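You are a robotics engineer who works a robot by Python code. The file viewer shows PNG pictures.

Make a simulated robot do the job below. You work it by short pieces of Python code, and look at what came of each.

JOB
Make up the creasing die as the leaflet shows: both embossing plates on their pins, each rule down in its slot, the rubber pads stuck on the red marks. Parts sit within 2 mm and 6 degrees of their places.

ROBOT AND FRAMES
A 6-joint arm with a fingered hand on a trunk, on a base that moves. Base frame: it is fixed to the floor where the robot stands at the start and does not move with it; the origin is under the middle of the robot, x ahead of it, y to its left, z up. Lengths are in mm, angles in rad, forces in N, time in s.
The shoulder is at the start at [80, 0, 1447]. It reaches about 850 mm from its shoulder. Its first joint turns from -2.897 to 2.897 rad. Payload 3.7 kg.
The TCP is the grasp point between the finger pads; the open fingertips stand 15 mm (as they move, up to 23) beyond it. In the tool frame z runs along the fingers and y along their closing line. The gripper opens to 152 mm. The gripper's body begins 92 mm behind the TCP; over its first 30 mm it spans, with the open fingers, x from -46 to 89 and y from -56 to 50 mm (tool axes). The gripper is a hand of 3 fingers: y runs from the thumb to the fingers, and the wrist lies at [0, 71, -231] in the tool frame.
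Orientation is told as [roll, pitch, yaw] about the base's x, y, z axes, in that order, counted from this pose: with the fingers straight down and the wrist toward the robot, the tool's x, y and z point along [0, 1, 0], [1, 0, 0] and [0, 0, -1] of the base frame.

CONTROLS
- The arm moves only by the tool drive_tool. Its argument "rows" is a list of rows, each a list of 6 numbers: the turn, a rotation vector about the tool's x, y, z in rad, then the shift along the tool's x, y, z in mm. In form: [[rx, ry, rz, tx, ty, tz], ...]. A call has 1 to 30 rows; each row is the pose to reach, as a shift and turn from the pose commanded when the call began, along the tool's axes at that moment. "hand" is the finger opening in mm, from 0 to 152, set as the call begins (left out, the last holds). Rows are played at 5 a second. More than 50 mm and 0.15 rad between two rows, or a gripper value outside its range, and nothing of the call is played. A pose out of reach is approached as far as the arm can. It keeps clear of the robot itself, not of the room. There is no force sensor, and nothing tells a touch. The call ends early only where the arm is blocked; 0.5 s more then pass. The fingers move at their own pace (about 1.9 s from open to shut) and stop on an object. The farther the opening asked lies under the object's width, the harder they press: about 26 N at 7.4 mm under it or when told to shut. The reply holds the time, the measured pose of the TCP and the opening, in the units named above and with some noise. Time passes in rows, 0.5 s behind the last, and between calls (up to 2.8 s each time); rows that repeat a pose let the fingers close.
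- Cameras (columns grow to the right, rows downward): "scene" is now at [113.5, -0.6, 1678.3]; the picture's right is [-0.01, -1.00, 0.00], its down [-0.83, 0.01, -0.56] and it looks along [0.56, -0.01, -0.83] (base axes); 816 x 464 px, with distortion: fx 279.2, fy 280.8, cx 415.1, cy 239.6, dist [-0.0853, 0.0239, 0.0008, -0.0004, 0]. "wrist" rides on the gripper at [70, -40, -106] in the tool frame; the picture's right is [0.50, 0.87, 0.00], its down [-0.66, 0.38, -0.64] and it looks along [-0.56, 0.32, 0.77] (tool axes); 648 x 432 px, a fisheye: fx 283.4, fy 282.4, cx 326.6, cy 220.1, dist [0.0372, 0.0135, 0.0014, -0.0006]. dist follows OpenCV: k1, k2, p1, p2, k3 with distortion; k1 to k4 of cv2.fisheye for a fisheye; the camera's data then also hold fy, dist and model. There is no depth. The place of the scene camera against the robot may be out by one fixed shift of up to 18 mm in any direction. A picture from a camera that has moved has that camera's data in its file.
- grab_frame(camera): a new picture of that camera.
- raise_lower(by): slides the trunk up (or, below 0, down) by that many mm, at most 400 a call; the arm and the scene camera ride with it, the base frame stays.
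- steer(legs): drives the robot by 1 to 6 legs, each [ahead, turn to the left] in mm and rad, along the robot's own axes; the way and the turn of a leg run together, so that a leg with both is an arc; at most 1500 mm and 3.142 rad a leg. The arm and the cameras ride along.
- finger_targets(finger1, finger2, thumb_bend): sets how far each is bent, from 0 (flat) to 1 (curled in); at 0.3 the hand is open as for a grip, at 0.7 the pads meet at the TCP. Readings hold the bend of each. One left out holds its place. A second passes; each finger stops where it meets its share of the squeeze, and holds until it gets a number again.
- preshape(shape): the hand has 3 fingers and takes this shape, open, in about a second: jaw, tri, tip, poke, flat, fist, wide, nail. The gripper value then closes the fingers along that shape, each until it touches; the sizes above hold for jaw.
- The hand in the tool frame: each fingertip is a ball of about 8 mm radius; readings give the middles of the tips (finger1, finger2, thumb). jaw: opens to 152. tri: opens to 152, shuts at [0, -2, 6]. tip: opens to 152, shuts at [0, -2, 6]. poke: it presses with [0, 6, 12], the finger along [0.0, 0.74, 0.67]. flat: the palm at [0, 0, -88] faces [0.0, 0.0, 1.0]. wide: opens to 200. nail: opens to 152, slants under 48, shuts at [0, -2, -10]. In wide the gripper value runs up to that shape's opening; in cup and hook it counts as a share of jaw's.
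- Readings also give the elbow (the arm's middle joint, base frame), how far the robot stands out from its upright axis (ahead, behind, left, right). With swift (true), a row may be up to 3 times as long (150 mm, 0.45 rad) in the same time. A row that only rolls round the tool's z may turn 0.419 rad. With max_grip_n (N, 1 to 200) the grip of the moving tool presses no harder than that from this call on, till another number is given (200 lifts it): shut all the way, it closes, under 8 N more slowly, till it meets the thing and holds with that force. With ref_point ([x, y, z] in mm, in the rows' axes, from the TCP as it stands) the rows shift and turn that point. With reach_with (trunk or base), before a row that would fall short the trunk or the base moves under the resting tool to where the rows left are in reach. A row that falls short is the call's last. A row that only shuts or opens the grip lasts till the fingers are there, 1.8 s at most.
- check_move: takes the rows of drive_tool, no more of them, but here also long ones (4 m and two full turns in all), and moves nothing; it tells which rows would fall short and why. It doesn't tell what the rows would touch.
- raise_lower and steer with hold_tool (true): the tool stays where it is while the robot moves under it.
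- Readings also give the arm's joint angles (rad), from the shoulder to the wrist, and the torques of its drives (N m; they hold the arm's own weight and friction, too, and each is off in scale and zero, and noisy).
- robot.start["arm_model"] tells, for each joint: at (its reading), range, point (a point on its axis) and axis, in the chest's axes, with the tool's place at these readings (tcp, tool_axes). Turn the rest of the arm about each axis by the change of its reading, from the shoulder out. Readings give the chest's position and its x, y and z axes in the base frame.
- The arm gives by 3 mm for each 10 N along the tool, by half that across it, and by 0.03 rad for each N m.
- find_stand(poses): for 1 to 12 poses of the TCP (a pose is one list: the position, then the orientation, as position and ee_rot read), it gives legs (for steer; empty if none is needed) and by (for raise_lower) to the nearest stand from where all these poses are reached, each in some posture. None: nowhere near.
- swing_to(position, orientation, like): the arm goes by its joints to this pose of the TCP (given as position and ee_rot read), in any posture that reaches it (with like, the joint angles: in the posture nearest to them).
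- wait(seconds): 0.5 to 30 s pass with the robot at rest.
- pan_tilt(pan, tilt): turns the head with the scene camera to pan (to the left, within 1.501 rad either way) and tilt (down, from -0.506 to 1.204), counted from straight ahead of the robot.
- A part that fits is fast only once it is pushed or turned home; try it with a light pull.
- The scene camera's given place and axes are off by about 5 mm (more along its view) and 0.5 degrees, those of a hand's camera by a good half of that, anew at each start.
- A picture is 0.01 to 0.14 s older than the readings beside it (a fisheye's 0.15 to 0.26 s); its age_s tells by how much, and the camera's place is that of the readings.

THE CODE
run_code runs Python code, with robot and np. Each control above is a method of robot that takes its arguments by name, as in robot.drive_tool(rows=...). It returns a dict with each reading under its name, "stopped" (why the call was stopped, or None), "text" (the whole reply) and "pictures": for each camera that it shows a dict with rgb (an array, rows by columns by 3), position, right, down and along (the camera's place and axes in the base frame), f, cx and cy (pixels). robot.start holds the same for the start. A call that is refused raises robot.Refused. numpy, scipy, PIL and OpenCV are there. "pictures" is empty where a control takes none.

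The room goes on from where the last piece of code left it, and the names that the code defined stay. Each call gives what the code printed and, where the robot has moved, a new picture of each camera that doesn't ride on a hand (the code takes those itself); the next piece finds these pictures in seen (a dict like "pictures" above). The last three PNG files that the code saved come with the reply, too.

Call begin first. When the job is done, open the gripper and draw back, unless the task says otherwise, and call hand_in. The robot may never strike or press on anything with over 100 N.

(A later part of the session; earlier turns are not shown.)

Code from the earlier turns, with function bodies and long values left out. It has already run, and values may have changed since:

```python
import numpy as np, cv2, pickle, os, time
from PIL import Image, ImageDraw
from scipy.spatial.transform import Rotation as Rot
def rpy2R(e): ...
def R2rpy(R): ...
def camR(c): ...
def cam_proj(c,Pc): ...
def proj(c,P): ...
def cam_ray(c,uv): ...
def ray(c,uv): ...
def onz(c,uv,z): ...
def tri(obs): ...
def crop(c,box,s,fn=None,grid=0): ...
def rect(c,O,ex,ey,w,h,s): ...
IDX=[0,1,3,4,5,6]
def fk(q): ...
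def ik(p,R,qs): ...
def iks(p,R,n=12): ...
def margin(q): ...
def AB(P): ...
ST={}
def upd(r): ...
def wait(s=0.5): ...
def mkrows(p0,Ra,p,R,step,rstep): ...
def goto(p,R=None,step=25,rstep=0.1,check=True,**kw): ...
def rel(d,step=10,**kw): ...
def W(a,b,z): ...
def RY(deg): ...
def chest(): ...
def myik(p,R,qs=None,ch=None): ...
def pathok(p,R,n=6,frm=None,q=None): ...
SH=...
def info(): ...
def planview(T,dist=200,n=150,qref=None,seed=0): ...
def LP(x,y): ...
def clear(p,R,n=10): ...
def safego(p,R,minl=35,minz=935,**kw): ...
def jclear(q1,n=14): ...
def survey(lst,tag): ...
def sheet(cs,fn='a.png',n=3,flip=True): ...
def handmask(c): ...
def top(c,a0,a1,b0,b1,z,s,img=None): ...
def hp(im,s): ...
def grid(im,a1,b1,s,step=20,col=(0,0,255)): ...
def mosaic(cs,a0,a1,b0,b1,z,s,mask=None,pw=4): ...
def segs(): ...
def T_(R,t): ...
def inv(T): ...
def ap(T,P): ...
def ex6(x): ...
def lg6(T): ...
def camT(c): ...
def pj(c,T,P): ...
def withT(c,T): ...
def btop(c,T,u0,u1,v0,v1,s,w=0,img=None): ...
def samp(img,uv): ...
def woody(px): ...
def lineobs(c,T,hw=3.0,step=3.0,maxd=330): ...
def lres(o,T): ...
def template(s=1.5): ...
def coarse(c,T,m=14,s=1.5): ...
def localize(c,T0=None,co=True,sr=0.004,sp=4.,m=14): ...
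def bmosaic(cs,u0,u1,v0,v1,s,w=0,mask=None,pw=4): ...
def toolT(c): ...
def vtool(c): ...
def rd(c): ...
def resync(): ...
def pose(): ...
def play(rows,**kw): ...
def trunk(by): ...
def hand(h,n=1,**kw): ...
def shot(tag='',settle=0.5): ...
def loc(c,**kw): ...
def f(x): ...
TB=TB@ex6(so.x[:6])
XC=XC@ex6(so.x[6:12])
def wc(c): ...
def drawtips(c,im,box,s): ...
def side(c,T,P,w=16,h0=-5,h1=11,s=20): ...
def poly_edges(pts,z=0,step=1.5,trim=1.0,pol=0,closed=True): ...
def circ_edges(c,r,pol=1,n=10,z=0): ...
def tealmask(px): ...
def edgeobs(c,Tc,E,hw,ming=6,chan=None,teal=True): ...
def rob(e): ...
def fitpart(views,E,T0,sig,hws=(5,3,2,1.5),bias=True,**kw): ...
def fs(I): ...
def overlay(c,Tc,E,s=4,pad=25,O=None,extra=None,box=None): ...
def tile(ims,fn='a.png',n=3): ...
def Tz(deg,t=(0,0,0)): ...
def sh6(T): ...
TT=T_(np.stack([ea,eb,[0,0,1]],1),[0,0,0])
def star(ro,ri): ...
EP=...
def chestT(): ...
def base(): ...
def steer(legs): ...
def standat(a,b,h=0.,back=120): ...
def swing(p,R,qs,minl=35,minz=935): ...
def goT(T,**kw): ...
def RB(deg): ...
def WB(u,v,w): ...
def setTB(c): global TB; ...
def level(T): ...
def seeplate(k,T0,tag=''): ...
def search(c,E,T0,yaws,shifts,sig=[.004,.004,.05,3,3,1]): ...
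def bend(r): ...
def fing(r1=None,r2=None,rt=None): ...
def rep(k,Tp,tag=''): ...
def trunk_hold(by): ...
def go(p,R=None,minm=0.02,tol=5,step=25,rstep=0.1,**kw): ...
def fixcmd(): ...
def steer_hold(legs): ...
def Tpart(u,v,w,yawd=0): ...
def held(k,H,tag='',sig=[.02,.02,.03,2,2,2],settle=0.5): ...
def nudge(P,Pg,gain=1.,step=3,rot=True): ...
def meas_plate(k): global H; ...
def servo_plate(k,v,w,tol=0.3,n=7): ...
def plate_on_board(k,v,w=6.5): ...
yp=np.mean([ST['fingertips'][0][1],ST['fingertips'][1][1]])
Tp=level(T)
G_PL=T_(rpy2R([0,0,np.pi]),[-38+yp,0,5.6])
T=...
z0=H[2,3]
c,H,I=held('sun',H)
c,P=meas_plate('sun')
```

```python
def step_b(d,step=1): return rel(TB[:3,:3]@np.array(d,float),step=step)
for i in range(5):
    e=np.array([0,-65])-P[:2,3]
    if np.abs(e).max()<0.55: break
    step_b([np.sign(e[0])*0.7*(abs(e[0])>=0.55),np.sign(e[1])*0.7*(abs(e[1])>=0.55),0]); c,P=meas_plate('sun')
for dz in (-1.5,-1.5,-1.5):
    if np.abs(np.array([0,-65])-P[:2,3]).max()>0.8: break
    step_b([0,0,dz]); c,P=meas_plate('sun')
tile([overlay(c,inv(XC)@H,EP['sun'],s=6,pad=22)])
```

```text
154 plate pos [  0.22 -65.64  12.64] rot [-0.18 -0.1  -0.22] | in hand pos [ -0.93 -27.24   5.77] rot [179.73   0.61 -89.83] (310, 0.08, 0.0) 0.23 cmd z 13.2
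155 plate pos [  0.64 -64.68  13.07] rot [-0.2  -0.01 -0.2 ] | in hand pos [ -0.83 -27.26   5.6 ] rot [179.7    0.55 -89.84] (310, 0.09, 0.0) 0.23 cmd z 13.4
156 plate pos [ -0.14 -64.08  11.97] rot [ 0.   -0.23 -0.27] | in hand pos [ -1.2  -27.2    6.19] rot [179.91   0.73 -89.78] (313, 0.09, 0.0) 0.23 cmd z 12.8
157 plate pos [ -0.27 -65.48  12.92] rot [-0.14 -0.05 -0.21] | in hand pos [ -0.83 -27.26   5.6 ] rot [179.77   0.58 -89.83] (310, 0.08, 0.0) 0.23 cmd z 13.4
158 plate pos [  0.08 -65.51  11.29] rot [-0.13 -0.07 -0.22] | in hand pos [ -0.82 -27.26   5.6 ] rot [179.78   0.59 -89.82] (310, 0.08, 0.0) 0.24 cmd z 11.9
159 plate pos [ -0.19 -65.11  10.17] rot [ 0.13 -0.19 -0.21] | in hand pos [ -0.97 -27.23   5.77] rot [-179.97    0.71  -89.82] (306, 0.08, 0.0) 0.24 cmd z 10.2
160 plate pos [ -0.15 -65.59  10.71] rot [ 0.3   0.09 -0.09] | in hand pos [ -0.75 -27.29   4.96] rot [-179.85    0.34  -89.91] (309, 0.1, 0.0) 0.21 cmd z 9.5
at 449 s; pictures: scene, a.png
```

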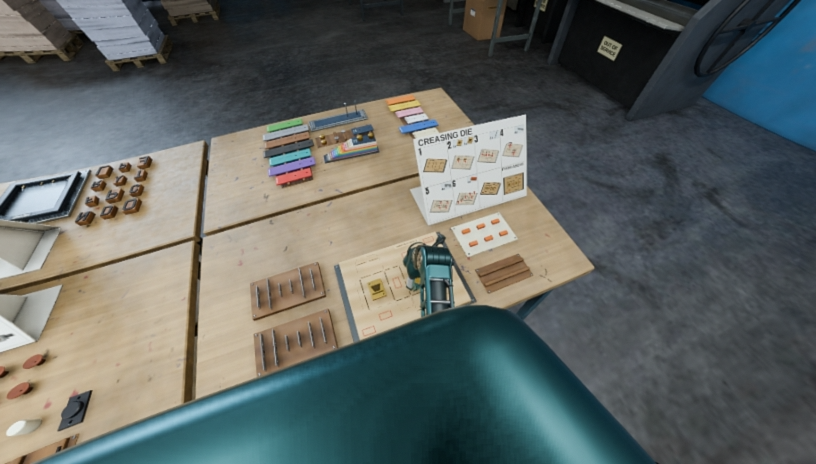

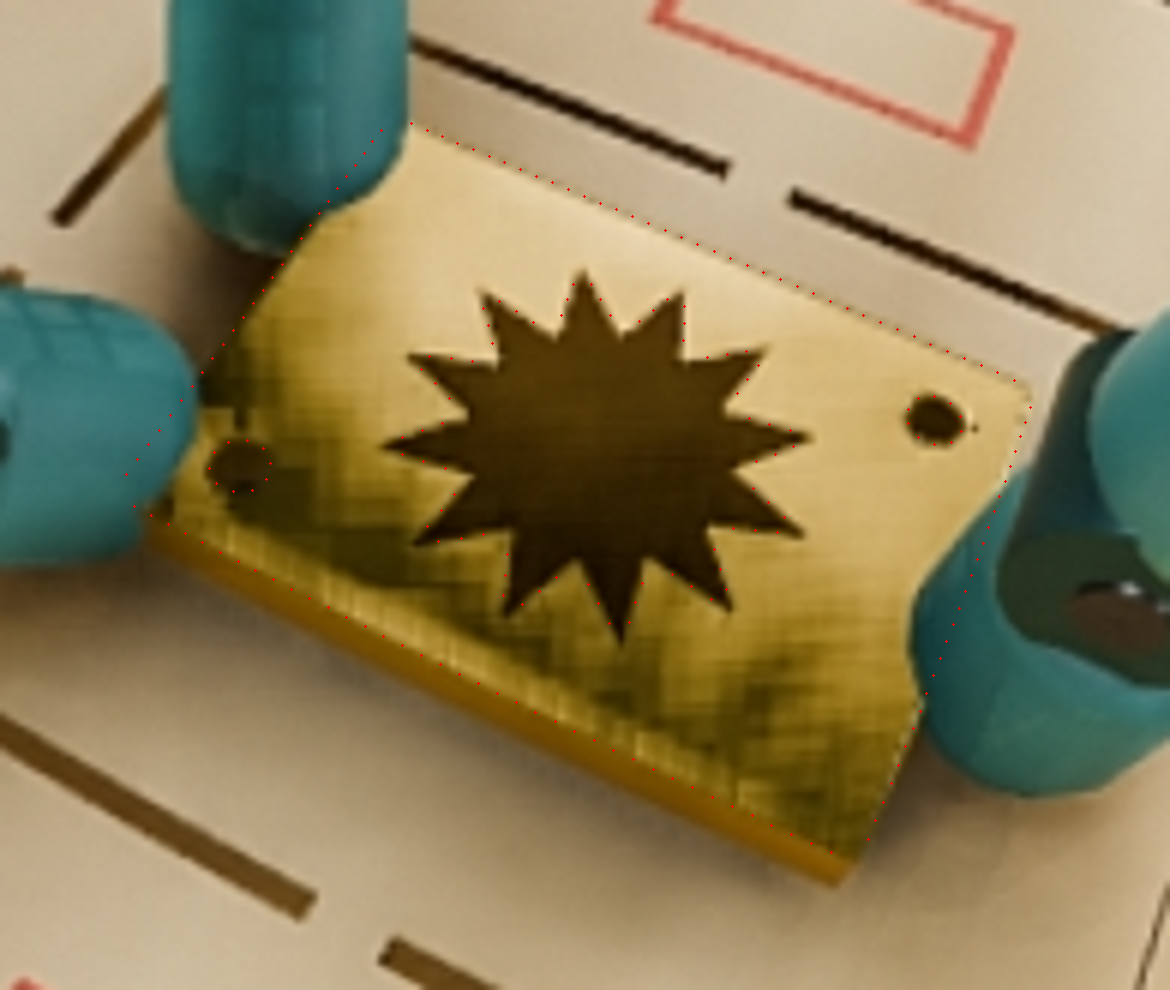

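```python
fing(21,21,68)
c,T=plate_on_board('sun',-65)
tile([overlay(c,inv(c['T'])@T,EP['sun'],s=6,pad=22)])
```

```text
161 plate pos [  0.16 -64.67   5.95] rot [ 0.23 -0.28 -0.09] (308, 0.09, 0.0) 92 0.21
at 451 s; pictures: scene, a.png
```

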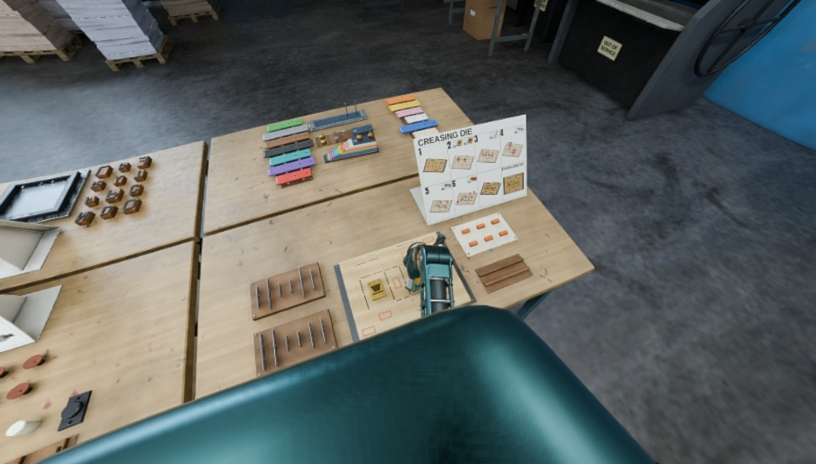

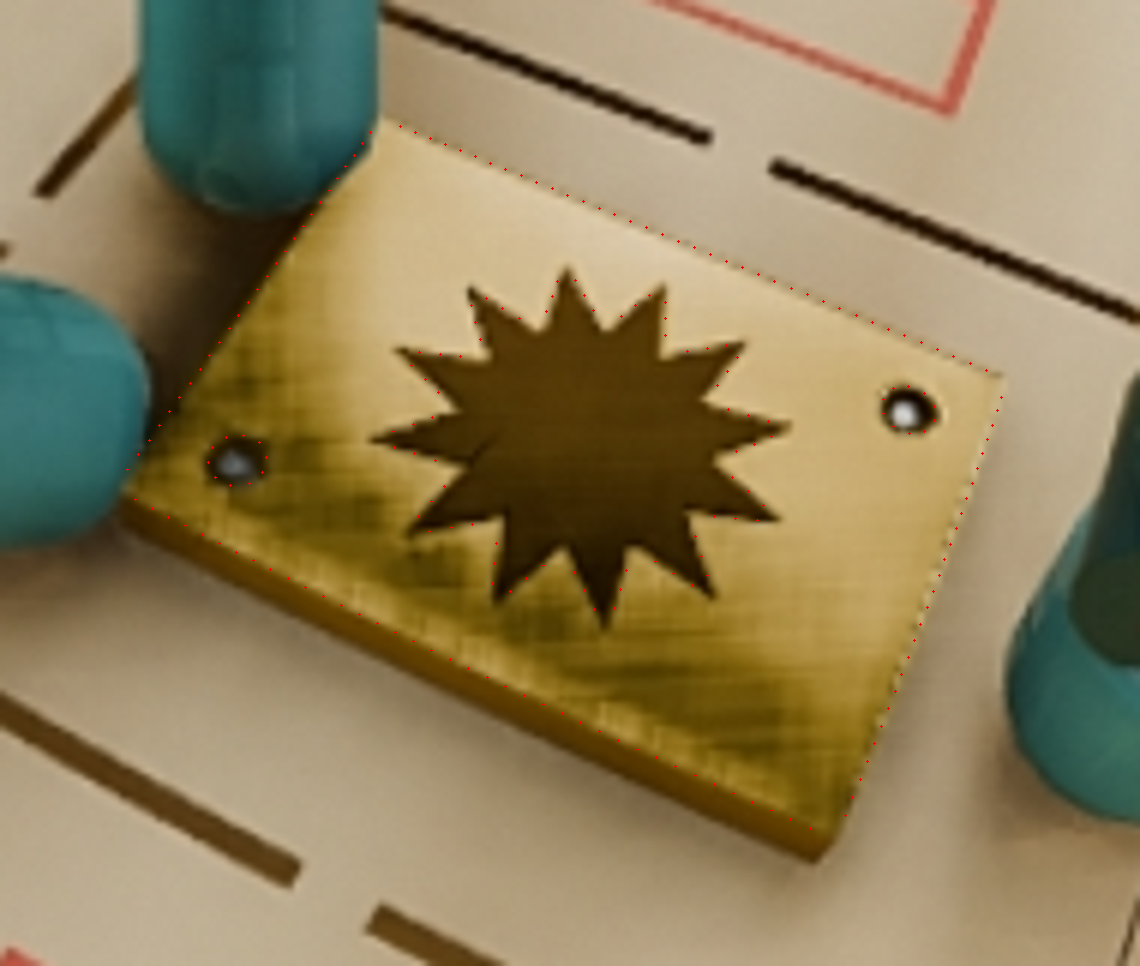

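```python
rel([0,0,19],step=4); hand(24,max_grip_n=14)
c=shot(); loc(c); setTB(c)
go(WB(0,-65,6+15+4),RB(-178),step=10)
go(WB(0,-65,6+15-3),step=1.5,tol=8); c=shot(); loc(c); print('pressing: tcp',sh6(vtool(c)),ST['joint torques'])
rel([0,0,28],step=5); hand(100)
c,T=plate_on_board('sun',-65,6)
go(WB(-20,-60,40),RB(-170))
c0=shot(); loc(c0); V0=vtool(c0); C0=inv(TB)@c0['cmd']; print(sh6(V0),sh6(C0)); LOG=[]
def logit():
    c=shot(); loc(c,co=False); V=vtool(c); C=inv(TB)@c['cmd']; LOG.append(c)
    print('cmd',np.round(C[:3,3]-C0[:3,3],2),np.round(np.degrees(Rot.from_matrix(C[:3,:3]@C0[:3,:3].T).as_rotvec()),2),'vis',np.round(V[:3,3]-V0[:3,3],2),np.round(np.degrees(Rot.from_matrix(V[:3,:3]@V0[:3,:3].T).as_rotvec()),2),np.round(np.degrees(c['st']['joint angles']),1)[IDX],c['st']['chest position'][2])
for d in [(.25,0,0)]*9+[(0,.25,0)]*9+[(0,0,-.4)]*6: step_b(d); logit()
for i in range(8):
    p,R=pose(); goto(p,Rot.from_rotvec([0,0,np.radians(.15)]).as_matrix()@R); logit()
```

```text
pressing: tcp pos [  0.92 -65.19  21.69] rot [-179.91   -0.23  -87.99] [-0.7, 8.88, 0.54, 3.32, 0.11, 0.22, -0.13]
164 plate pos [ -0.01 -64.63   5.65] rot [ 0.33 -0.06 -0.06] (348, 0.06, 0.0) 92 0.2
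pos [-20.4  -59.58  40.27] rot [179.87  -0.2  -80.25] pos [-20. -60.  40.] rot [180.   0. -80.]
cmd [ 0.25 -0.   -0.  ] [0. 0. 0.] vis [0.   0.03 0.21] [ 0.   -0.   -0.02] [-70.5  15.7  86.4  19.9 -67.2 148.5] 1467.9
cmd [ 0.5 -0.  -0. ] [0. 0. 0.] vis [0.57 1.04 0.06] [ 0.    0.01 -0.01] [-70.7  15.7  86.3  19.8 -67.1 148.6] 1467.9
cmd [ 0.75 -0.   -0.  ] [0. 0. 0.] vis [ 0.27 -0.03 -0.  ] [ 0.01  0.01 -0.03] [-70.5  15.7  86.3  19.9 -67.1 148.5] 1467.9
cmd [ 1. -0. -0.] [0. 0. 0.] vis [0.32 0.05 0.02] [ 0.    0.   -0.02] [-70.5  15.7  86.3  19.9 -67.1 148.5] 1467.9
cmd [ 1.25 -0.   -0.  ] [0. 0. 0.] vis [ 0.87 -0.1  -0.13] [-0.   -0.01 -0.02] [-70.5  15.8  86.1  19.9 -67.1 148.4] 1467.9
cmd [ 1.5 -0.  -0. ] [0. 0. 0.] vis [ 0.88 -0.12 -0.23] [ 0.01  0.01 -0.02] [-70.5  15.8  86.1  19.9 -67.1 148.4] 1467.9
cmd [ 1.75 -0.   -0.  ] [0. 0. 0.] vis [ 0.88 -0.13 -0.2 ] [ 0.01  0.   -0.02] [-70.5  15.8  86.1  19.9 -67.1 148.4] 1467.9
cmd [ 2. -0. -0.] [0. 0. 0.] vis [ 2.09 -0.52 -0.27] [ 0.01  0.   -0.02] [-70.5  16.   85.8  19.9 -66.9 148.4] 1467.9
cmd [ 2.25 -0.   -0.  ] [0. 0. 0.] vis [ 1.92 -0.47 -0.33] [ 0.01  0.   -0.02] [-70.5  16.   85.8  19.9 -66.9 148.4] 1467.9
cmd [ 2.25  0.25 -0.  ] [0. 0. 0.] vis [ 2.46  0.53 -0.46] [-0.    0.   -0.02] [-70.7  16.1  85.7  19.8 -66.9 148.5] 1467.9
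cmd [ 2.25  0.5  -0.  ] [0. 0. 0.] vis [ 2.42  0.47 -0.43] [ 0.01 -0.   -0.02] [-70.7  16.   85.7  19.8 -66.9 148.5] 1467.9
cmd [ 2.25  0.75 -0.  ] [0. 0. 0.] vis [ 2.42  0.46 -0.44] [ 0.   -0.   -0.02] [-70.7  16.   85.7  19.8 -66.9 148.5] 1467.9
cmd [ 2.25  1.   -0.  ] [0. 0. 0.] vis [ 2.42  0.47 -0.43] [ 0.01  0.   -0.02] [-70.7  16.   85.7  19.8 -66.9 148.5] 1467.9
cmd [ 2.25  1.25 -0.  ] [0. 0. 0.] vis [ 2.42  0.47 -0.43] [ 0.    0.   -0.02] [-70.7  16.   85.7  19.8 -66.9 148.5] 1467.9
cmd [ 2.25  1.5  -0.  ] [0. 0. 0.] vis [ 1.92  1.86 -0.54] [-0.   -0.   -0.02] [-70.9  15.9  85.9  19.7 -66.9 148.7] 1467.9
cmd [ 2.25  1.75 -0.  ] [0. 0. 0.] vis [ 2.    1.77 -0.51] [ 0.01 -0.01 -0.02] [-70.9  15.9  85.9  19.7 -66.9 148.7] 1467.9
cmd [ 2.25  2.   -0.  ] [0. 0. 0.] vis [ 1.99  1.77 -0.52] [ 0.   -0.01 -0.02] [-70.9  15.9  85.9  19.7 -66.9 148.7] 1467.9
cmd [ 2.25  2.25 -0.  ] [0. 0. 0.] vis [ 1.97  1.76 -0.54] [ 0.01 -0.   -0.02] [-70.8  15.9  85.9  19.7 -66.9 148.7] 1467.9
cmd [ 2.25  2.25 -0.4 ] [0. 0. 0.] vis [ 1.98  1.76 -0.53] [ 0.01 -0.01 -0.02] [-70.8  15.9  85.9  19.7 -66.9 148.7] 1467.9
cmd [ 2.25  2.25 -0.8 ] [0. 0. 0.] vis [ 2.13  1.76 -1.29] [ 0.01 -0.01 -0.03] [-70.9  15.9  85.7  19.8 -66.7 148.6] 1467.9
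cmd [ 2.25  2.25 -1.2 ] [0. 0. 0.] vis [ 2.14  1.76 -1.29] [ 0.01 -0.01 -0.03] [-70.9  15.9  85.7  19.8 -66.7 148.6] 1467.9
cmd [ 2.25  2.25 -1.6 ] [0. 0. 0.] vis [ 2.28  1.77 -2.47] [ 0.02  0.   -0.03] [-70.9  15.9  85.5  19.8 -66.5 148.6] 1467.9
cmd [ 2.25  2.25 -2.  ] [0. 0. 0.] vis [ 2.25  1.74 -2.41] [ 0.02  0.   -0.03] [-70.9  15.9  85.5  19.8 -66.5 148.6] 1467.9
cmd [ 2.25  2.25 -2.4 ] [0. 0. 0.] vis [ 2.25  1.74 -2.41] [ 0.02  0.   -0.03] [-70.9  15.9  85.5  19.8 -66.5 148.6] 1467.9
cmd [ 2.25  2.25 -2.4 ] [ 0.   -0.    0.15] vis [ 2.33  1.8  -2.57] [0.04 0.02 0.47] [-70.8  16.   85.3  20.1 -66.6 148. ] 1467.9
cmd [ 2.25  2.25 -2.4 ] [ 0.  -0.   0.3] vis [ 2.38  1.76 -2.5 ] [ 0.01 -0.    0.47] [-70.8  16.   85.3  20.1 -66.6 148. ] 1467.9
cmd [ 2.25  2.25 -2.4 ] [ 0.   -0.    0.45] vis [ 2.1   1.92 -3.32] [0.02 0.02 0.48] [-70.8  15.9  85.3  20.1 -66.5 147.9] 1467.9
cmd [ 2.25  2.25 -2.4 ] [ 0.  -0.   0.6] vis [ 2.19  1.94 -3.34] [0.01 0.02 1.  ] [-70.7  16.   85.1  20.5 -66.6 147.3] 1467.9
cmd [ 2.25  2.25 -2.4 ] [ 0.   -0.    0.75] vis [ 2.22  1.94 -3.3 ] [0.01 0.01 0.98] [-70.7  16.   85.2  20.5 -66.6 147.3] 1467.9
cmd [ 2.25  2.25 -2.4 ] [ 0.  -0.   0.9] vis [ 2.3   1.96 -2.38] [0.01 0.   0.97] [-70.7  16.   85.3  20.5 -66.8 147.4] 1467.9
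cmd [ 2.25  2.25 -2.4 ] [ 0.   -0.    1.05] vis [ 2.09  0.97 -2.52] [0.02 0.02 0.97] [-70.6  16.1  85.3  20.5 -66.8 147.3] 1467.9
cmd [ 2.25  2.25 -2.4 ] [ 0.  -0.   1.2] vis [ 2.24  1.01 -2.62] [0.02 0.02 1.48] [-70.5  16.1  85.1  20.9 -67.  146.7] 1467.9
at 491 s; pictures: scene
```

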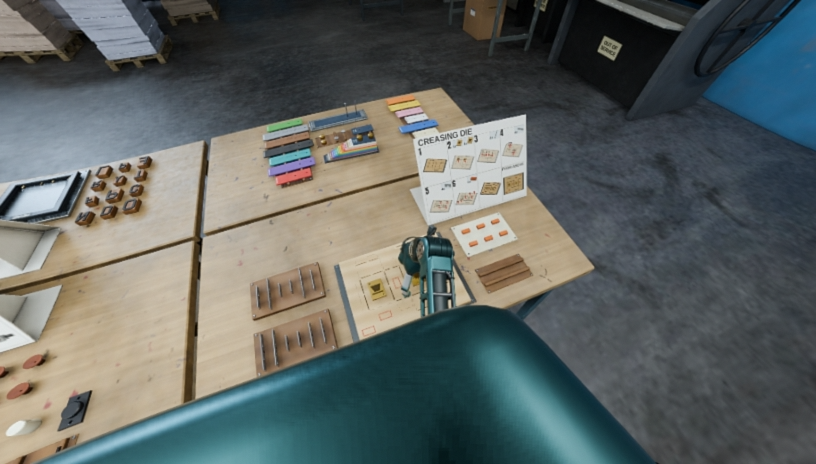

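```python
go(WB(-20,20,80),RB(-140))
steer_hold([[28,0],[0,np.pi/2]])
a0,b0,h0=base(); steer_hold([[0,-h0],[178-a0,0],[0,0.35]])
trunk_hold(1476-ST['chest position'][2]); fixcmd(); upd(robot.pan_tilt(pan=-0.2,tilt=1.05))
hand(152,max_grip_n=200)
RK=[]
for a,b,z,y in [(540,560,975,-95),(540,660,975,-95),(560,600,965,-125),(520,600,960,-80),(690,570,975,-95),(690,650,975,-100),(640,560,965,-75)]:
    try: go(W(a,b,z),RY(y),step=30)
    except Exception as e: print('skip',a,b,z,y,str(e)[:100]); continue
    RK.append(shot('rack',0.7))
sheet(RK)
```

```text
after steer [-0.2  1.2 -0.9] [139.5   378.6    -0.006] [ 0.42  0.12  0.    1.86  0.62 -1.62  2.17]
after steer [-1.6 -0.3  0.2] [177.8   378.5     0.346] [ 0.91  0.08  0.    1.92  0.66 -1.71  2.09]
after trunk [0.  0.1 0.1] 1474.5 [ 0.91  0.08  0.    1.91  0.66 -1.7   2.08]
at 536 s; pictures: scene, a.png
```

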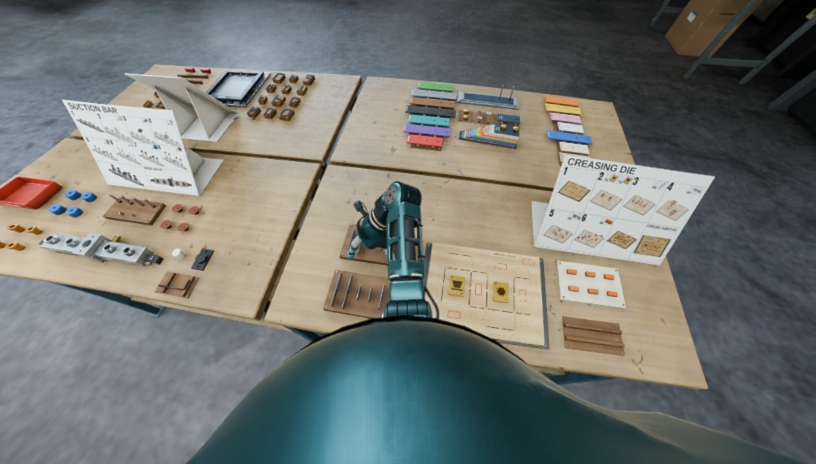

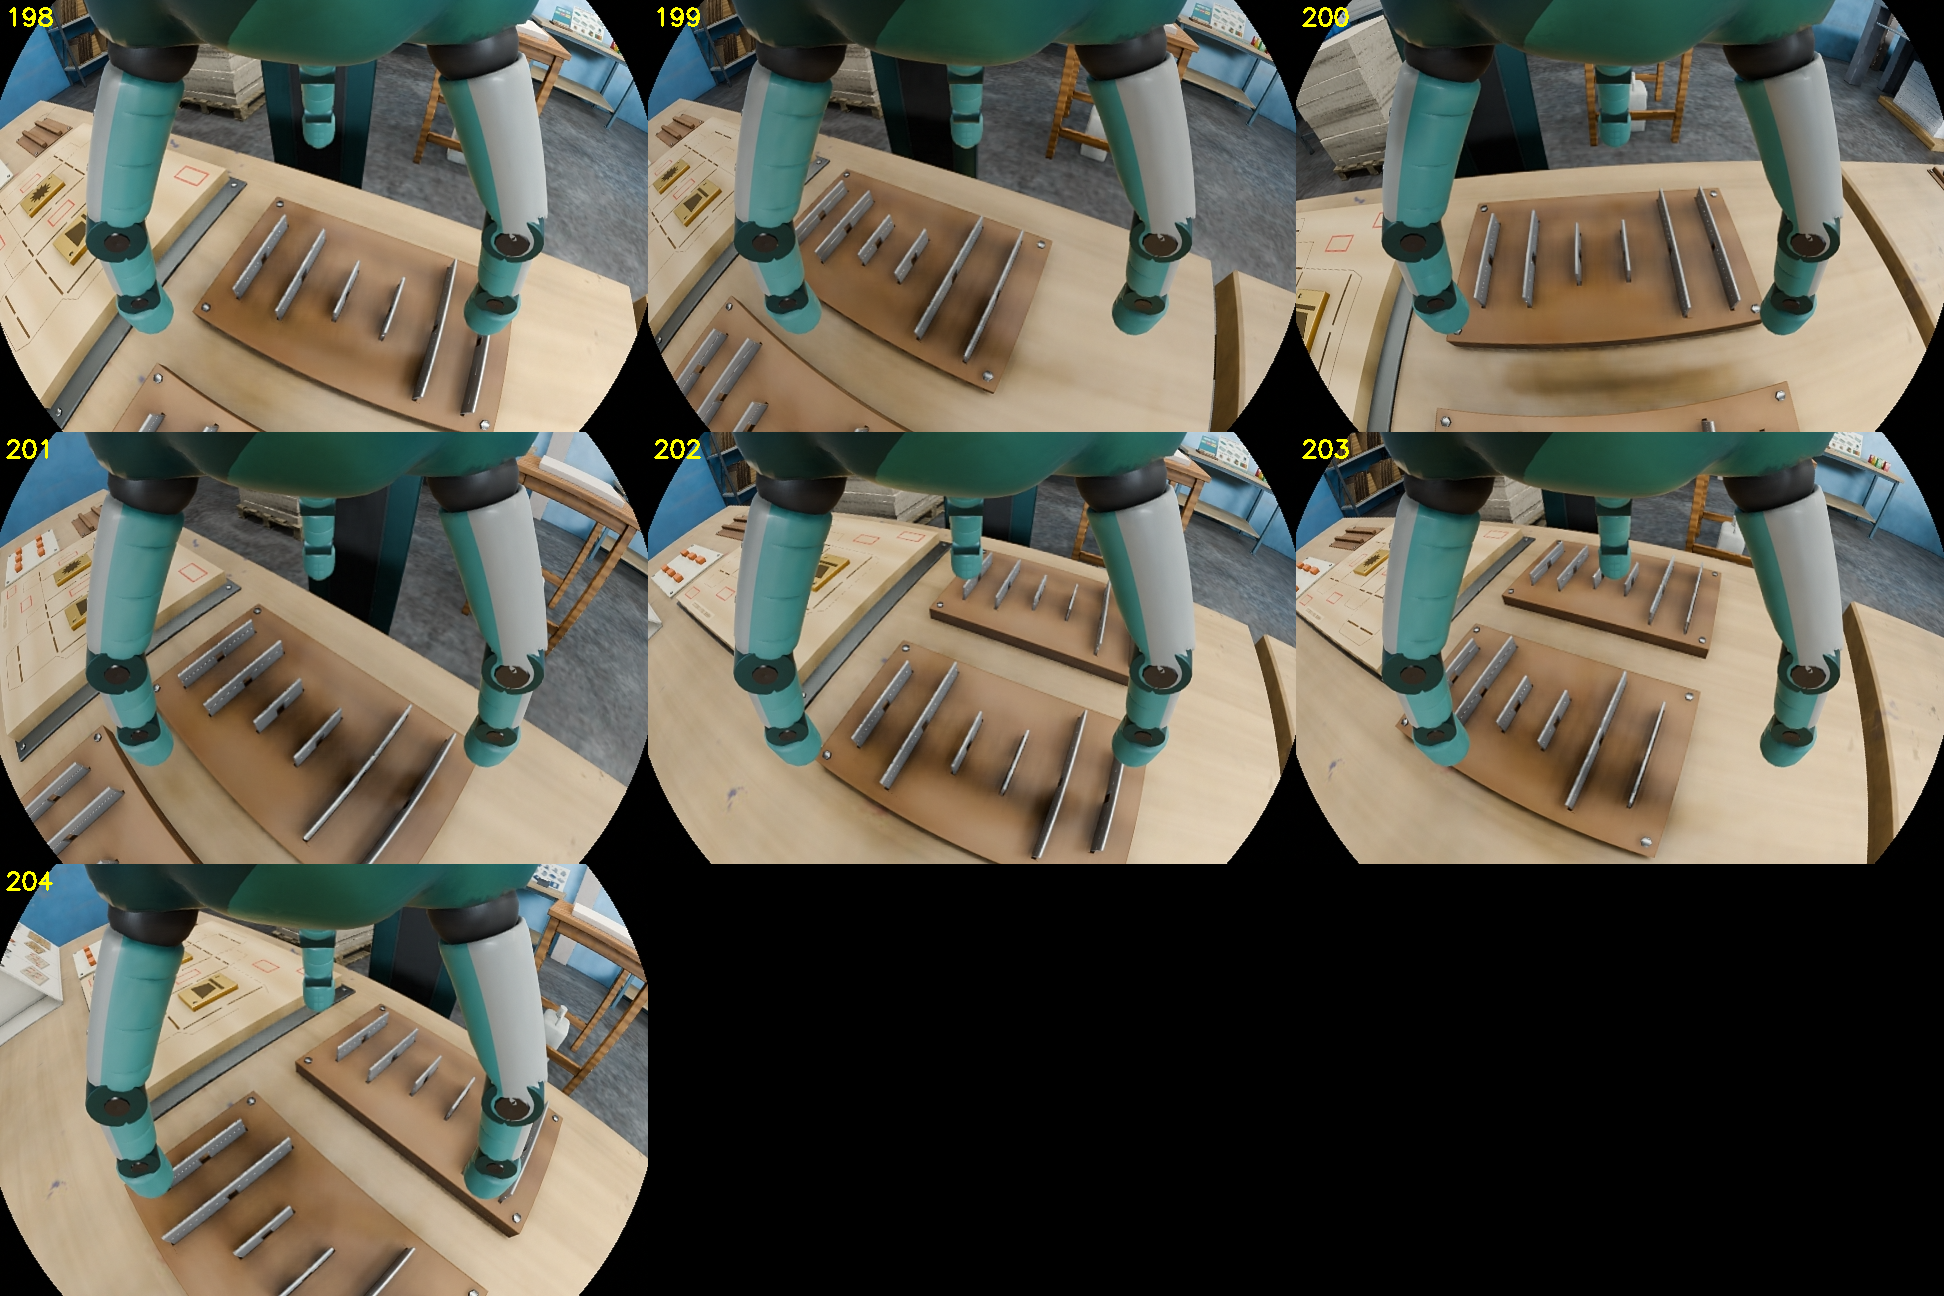

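```python
def fl(i,x,y,ox,oy): return (wc(SH[i]),(647-(x-ox),431-(y-oy)))
print(AB(tri([fl(198,279,203,0,0),fl(199,846,174,648,0),fl(200,1483,209,1296,0),fl(201,257,611,0,432),fl(204,383,1009,0,864)])[0]))
print(AB(tri([fl(199,989,376,648,0),fl(200,1757,308,1296,0),fl(204,516,1218,0,864),fl(203,1703,639,1296,432)])[0]))
tile([grid(top(wc(SH[i]),a0_,a0_+150,470,730,895,3.6),a0_+150,730,3.6,10) for i,a0_ in [(198,455),(199,455),(200,455),(201,455),(202,625),(203,625)]],n=2)
```

```text
[[476.2 490.4 893.2]]
[[585.5 695.9 893.9]]
at 536 s; pictures: a.png
```

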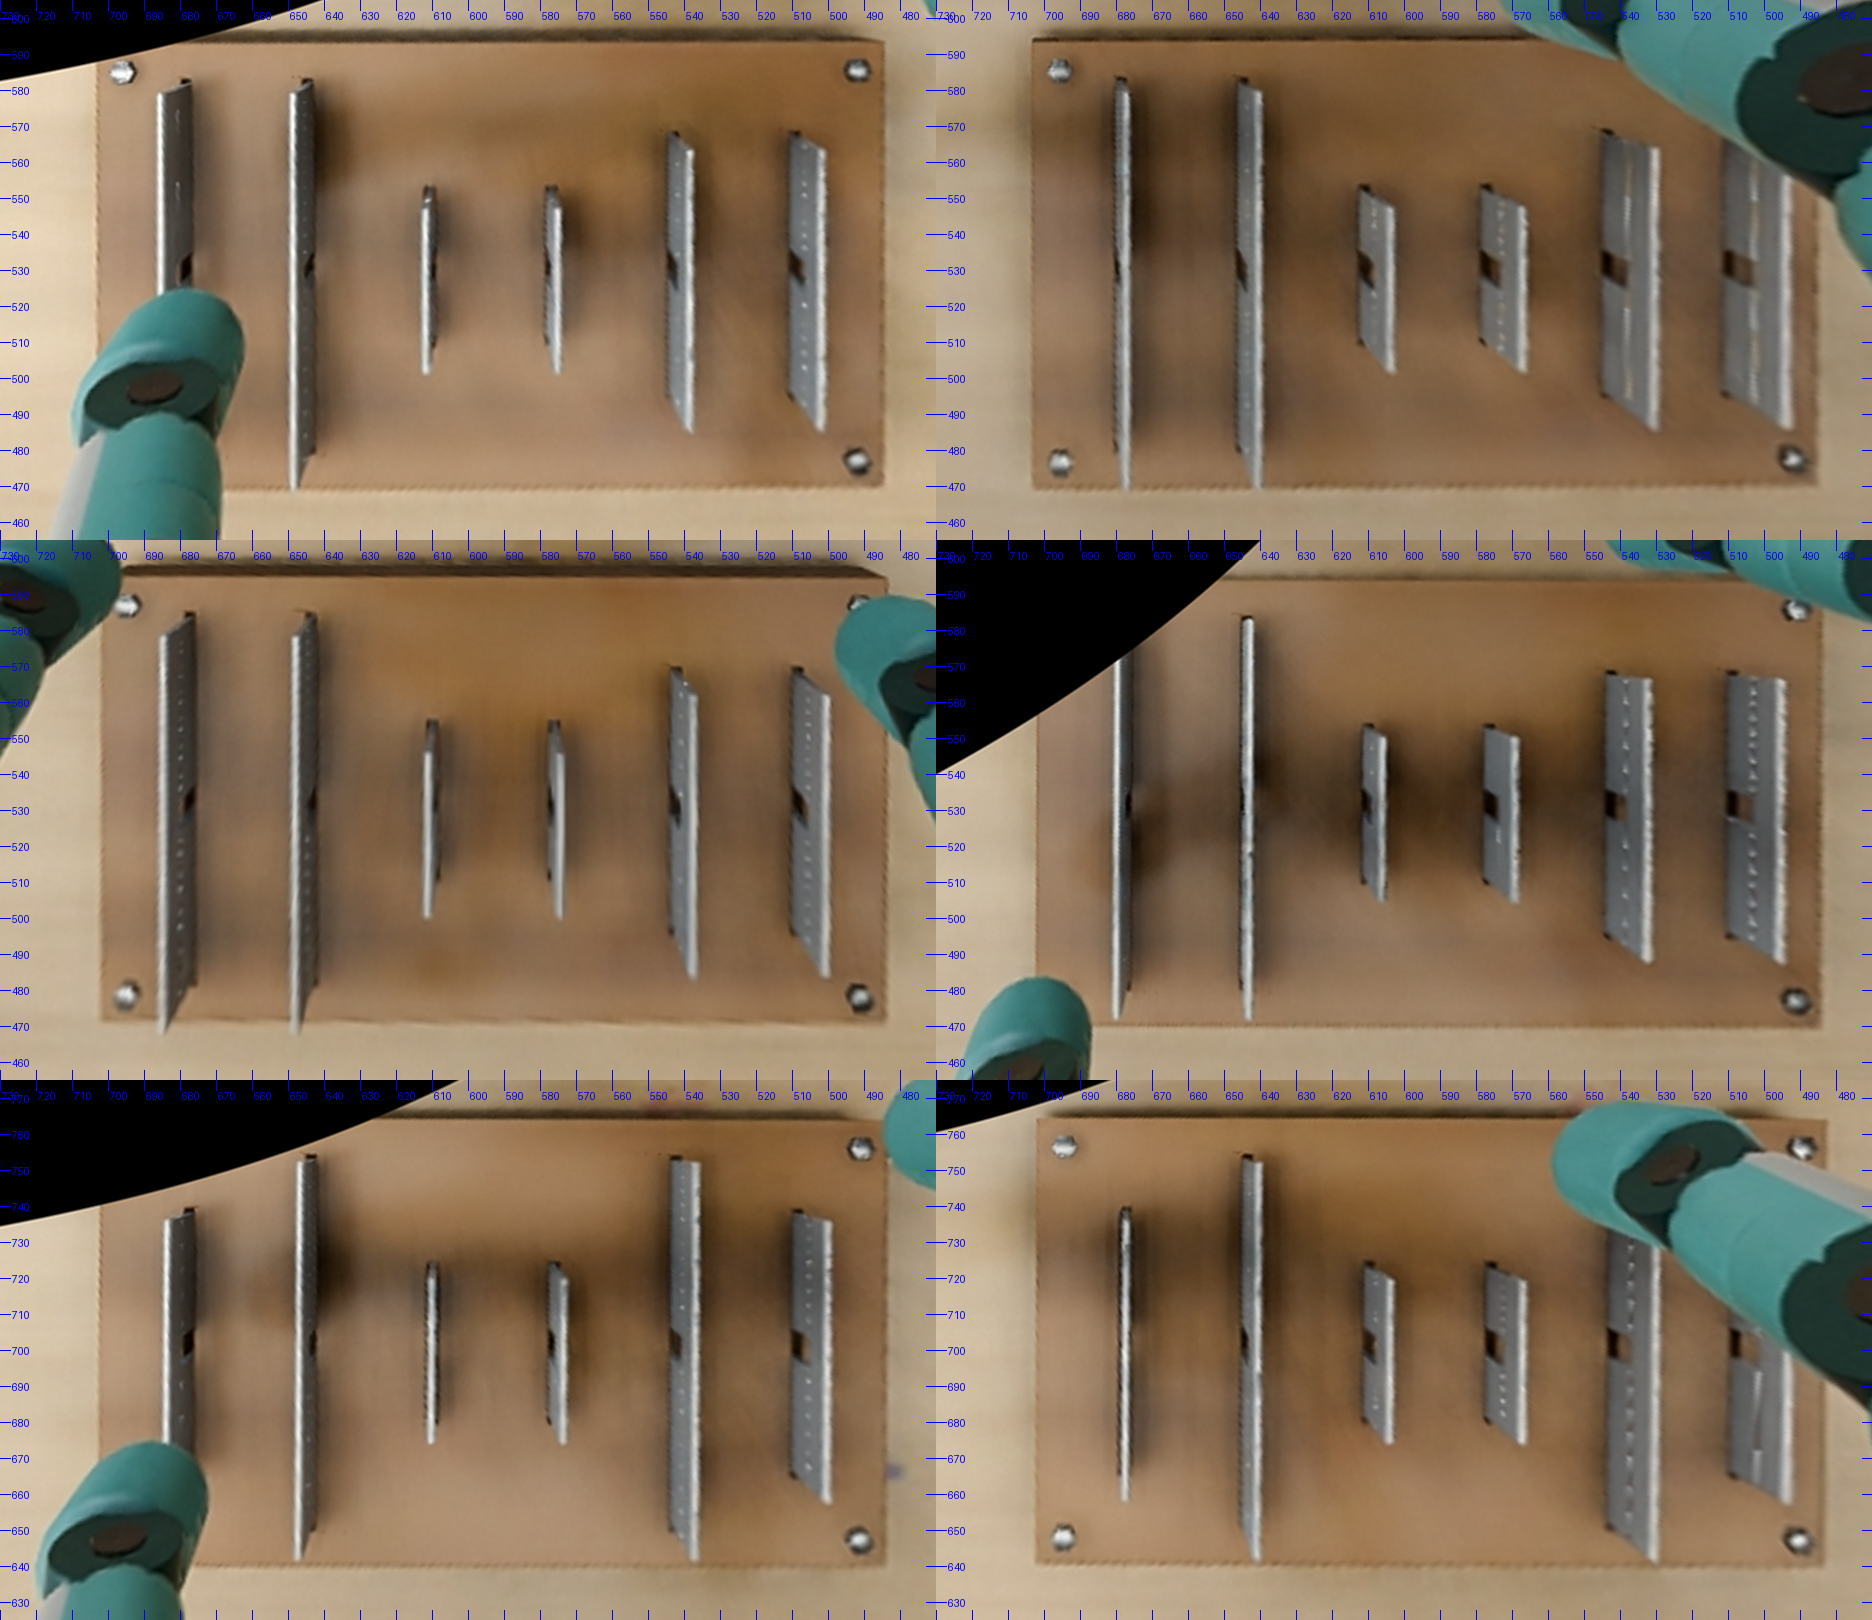

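```python
def rackE(hu,hv): return poly_edges([(hu,-hv),(hu,hv),(-hu,hv),(-hu,-hv)],pol=0,trim=3,step=4)
RKT={'N':TT@Tz(0,(532,594,894.5)),'F':TT@Tz(0,(702.5,594,894.5))}
for k,vs in (('N',RK[:4]+RK[6:]),('F',RK[4:])):
  for hu,hv in [(62,109),(62,110),(61.5,108.5),(62.5,110),(61,108)]:
    T,I=fitpart([(c,c['cmd']@XC) for c in vs],rackE(hu,hv),RKT[k],[.002,.002,.02,2,2,2],hws=(3,2),bias=False); print(k,hu,hv,sh6(inv(TT)@T),I['n'],I['rms'],I['out'])
ims=[]
for i,k,v in [(199,'N',-51),(201,'N',-85),(199,'N',-17),(203,'F',-51),(204,'F',-51),(204,'F',-85)]:
    c=SH[i]; Tc=c['cmd']@XC; T,I=fitpart([(c,Tc)],rackE(62,109),RKT[k],[.002,.002,.02,2,2,1],hws=(3,2),bias=False)
    im=Image.fromarray(rect(withT(c,inv(T)@Tc),[-60,v+1,26],[1,0,0],[0,0,-1],120,32,7.5)); d=ImageDraw.Draw(im)
    for z in range(-4,26,2): d.line([0,(26-z)*7.5,40 if z%10 else 900,(26-z)*7.5],fill=(0,255,0)); d.text((0,(26-z)*7.5-5),str(z),fill=(0,0,255))
    for x in range(-60,60,10): d.line([(x+60)*7.5,0,(x+60)*7.5,20],fill=(0,255,0))
    ims.append(im)
tile(ims,n=2)
```

```text
N 62 109 pos [531.63 593.36 894.43] rot [-0.16  0.59  0.1 ] 700 0.8 0.25
N 62 110 pos [531.3  593.35 893.46] rot [-0.21  0.51  0.1 ] 703 0.8 0.24
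N 61.5 108.5 pos [532.08 593.09 895.32] rot [0.09 0.98 0.  ] 665 0.88 0.26
N 62.5 110 pos [530.97 593.37 893.22] rot [-0.28  0.06  0.16] 704 0.68 0.17
N 61 108 pos [532.48 593.01 896.44] rot [ 0.25  1.02 -0.04] 659 1.03 0.35
F 62 109 pos [702.1  593.22 895.89] rot [-0.07  0.03 -0.22] 331 0.28 0.19
F 62 110 pos [701.84 592.51 894.6 ] rot [ 0.34  0.65 -0.42] 343 0.54 0.18
F 61.5 108.5 pos [702.59 593.53 897.04] rot [-0.09  0.17 -0.21] 296 0.26 0.11
F 62.5 110 pos [701.51 592.54 894.06] rot [ 0.28  0.25 -0.31] 363 0.46 0.17
F 61 108 pos [703.08 593.87 898.43] rot [ 0.02  0.21 -0.23] 285 0.32 0.15
at 536 s; pictures: a.png
```

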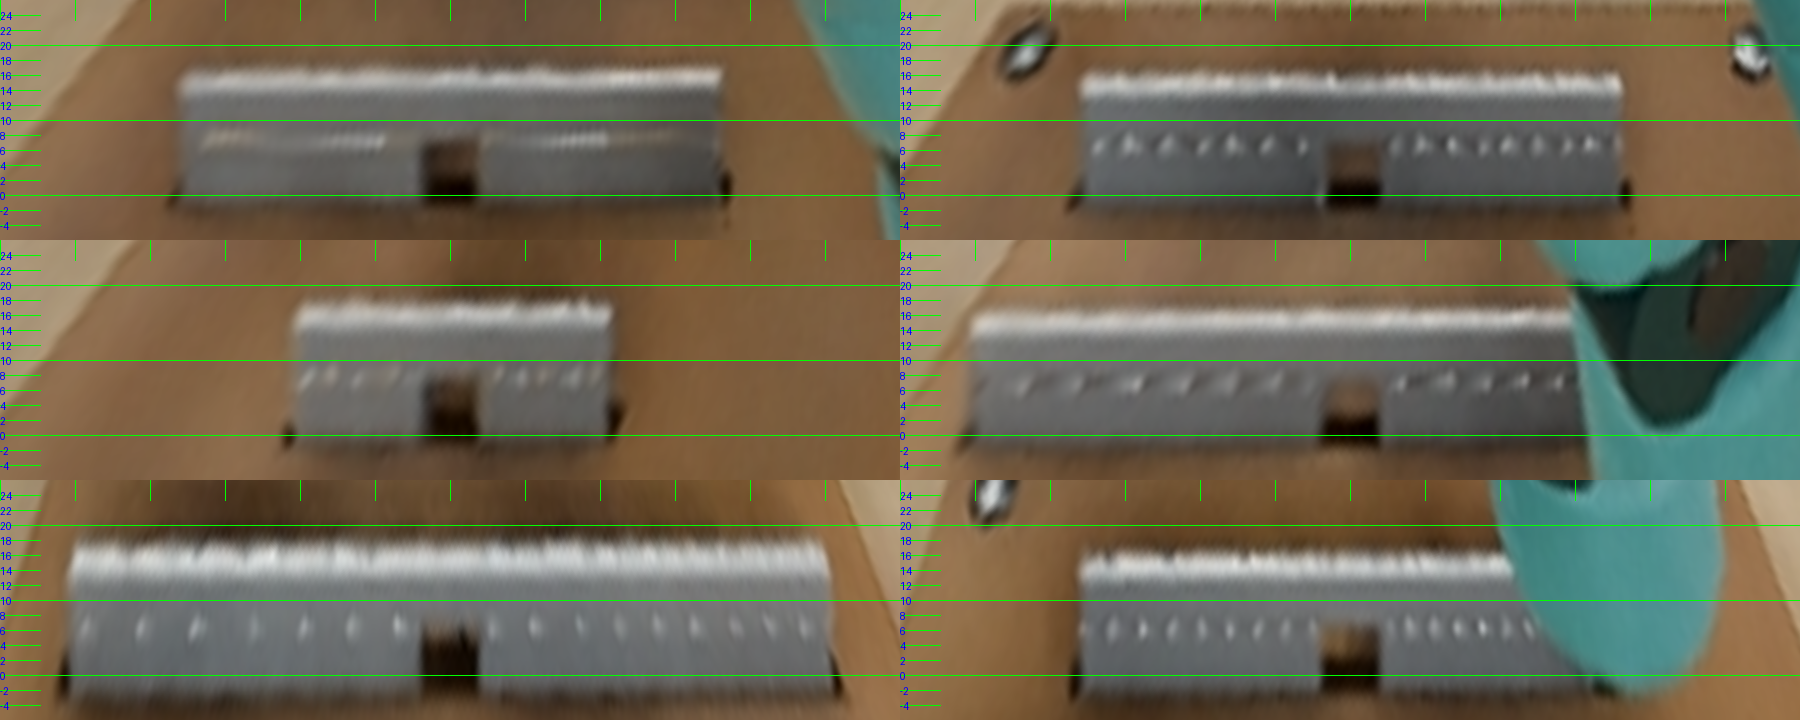

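```python
lib9=r'''
RL={'L':101.5,'M':71.5,'S':41.5}; RH=23.8; RT=2.0
def seg_edges(p,q,n,step=1.5,trim=1.0,pol=1):
    p=np.array(p,float); q=np.array(q,float); L=np.linalg.norm(q-p); d=(q-p)/L
    return np.array([np.r_[p+d*t,d,n,pol] for t in np.linspace(trim,L-trim,max(2,int((L-2*trim)/step)+1))])
def ruleE(L,h,bottom=True,notch=False):
    def f(c,Tc):
        cp=inv(Tc)[:3,3]; s=1. if cp[1]>0 else -1.; th=np.arctan2(abs(cp[1]),cp[2]); r=RT/2
        n=np.array([0,-s*np.cos(th),np.sin(th)]); pt=np.array([0,0,-r])+n*r; X=np.array([L/2,0,0])
        E=[seg_edges(pt-X,pt+X,n,2,1.5)]
        if bottom:
            for e in (1,-1): E.append(seg_edges([e*4,s*r,-h],[e*L/2,s*r,-h],[0,s*.5,-1],1.5,1.5))
        for e in (1,-1):
            y=-s*r if cp[0]*e>L/2 else s*r
            if abs(cp[1])>12: E.append(seg_edges([e*L/2,y,-1.5],[e*L/2,y,-h+(0 if bottom else 2)],[e,0,0],1.0,1.5))
            if cp[0]*e<L/2: E.append(np.array([[e*L/2,yy,-.2,0,1,0,e,0,0,1] for yy in (-.2,0,.2)]))
        return np.vstack(E)
    return f
def rule_box(L,h):
    P=[]
    for y in (-1,1):
        for a,b in [((-L/2,0),(L/2,0)),((-L/2,-h),(L/2,-h)),((-L/2,0),(-L/2,-h)),((L/2,0),(L/2,-h))]:
            P.append(seg_edges([a[0],y,a[1]],[b[0],y,b[1]],[0,0,0],3,0))
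    return np.vstack(P)
RACK={'N':['L','L','S','S','M','M'],'F':['M','L','S','S','L','M']}
RV=[85,51,17,-17,-51,-85]
CH=(.8,0,-.8)
'''
open('lib9.py','w').write(lib9); exec(lib9)
RKT={'N':TT@Tz(0,(531.5,593.4,893.8)),'F':TT@Tz(0,(702,593.2,893.8))}
def rule0(k,j): return RKT[k]@Tz(0,(0,RV[j],16.3))
for k,vs in (('N',RK[:4]+RK[6:]),('F',RK[4:])):
    for j in range(6):
        T,I=fitpart([(c,c['cmd']@XC) for c in vs],ruleE(RL[RACK[k][j]],16,False),rule0(k,j),[.002,.002,.01,2,2,2],hws=(4,3,2),chan=CH,bias=False); print(k,j,RACK[k][j],sh6(inv(TT)@T),I['n'],I['rms'],I['out'])
G_R=T_(rpy2R([0,0,-np.pi/2]),[0,0,0])
Tr=rule0('N',1); hand(60)
goT(Tr@T_(np.eye(3),[0,0,24])@G_R); hand(30); c=shot('r')
T,I=fitpart([(c,c['cmd']@XC)],ruleE(RL['L'],16,False),Tr,[.002,.002,.01,2,2,.7],hws=(4,3,2),chan=CH,bias=False); print(sh6(inv(TT)@T),fs(I))
Tc=inv(c['cmd']@XC)@T; tile([overlay(c,Tc,ruleE(RL['L'],16,False)(c,Tc),s=5,pad=50,O=I['O'][0])])
```

```text
N 0 L pos [531.   678.06 908.77] rot [ 0.07 -0.14 -0.05] 289 0.75 0.12
N 1 L pos [531.05 644.33 909.83] rot [ 0.08 -0.04 -0.03] 260 0.62 0.14
N 2 S pos [531.55 610.14 909.7 ] rot [ 0.03 -0.01  0.06] 194 0.66 0.09
N 3 S pos [531.42 576.23 909.67] rot [ 0.02  0.   -0.2 ] 213 0.57 0.04
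N 4 M pos [531.44 542.45 909.85] rot [ 0.03 -0.01 -0.1 ] 289 0.66 0.04
N 5 M pos [531.44 508.64 909.95] rot [ 0.02 -0.03 -0.13] 276 0.58 0.06
F 0 M pos [702.44 677.18 911.36] rot [-0.   -0.02 -0.34] 75 0.09 0.0
F 1 L pos [702.18 643.6  911.08] rot [ 0.02 -0.08 -0.28] 165 0.13 0.03
F 2 S pos [702.37 610.02 911.42] rot [ 0.01  0.   -0.41] 78 0.19 0.0
F 3 S pos [701.82 575.81 910.41] rot [-0.02  0.03 -0.8 ] 116 0.27 0.21
F 4 L pos [701.79 542.   910.37] rot [-0.03  0.04 -0.33] 196 0.44 0.33
F 5 M pos [702.05 508.75 911.07] rot [ 0.01  0.01 -0.27] 123 0.26 0.28
pos [530.14 645.14 909.98] rot [ 0.01 -0.01 -0.26] {'n': 35, 'rms': 0.14, 'out': 0.0, 'b': 0.0, 'sd': array([0.11, 0.11, 0.1 , 0.11, 0.11, 0.28])}
at 541 s; pictures: scene, a.png
```

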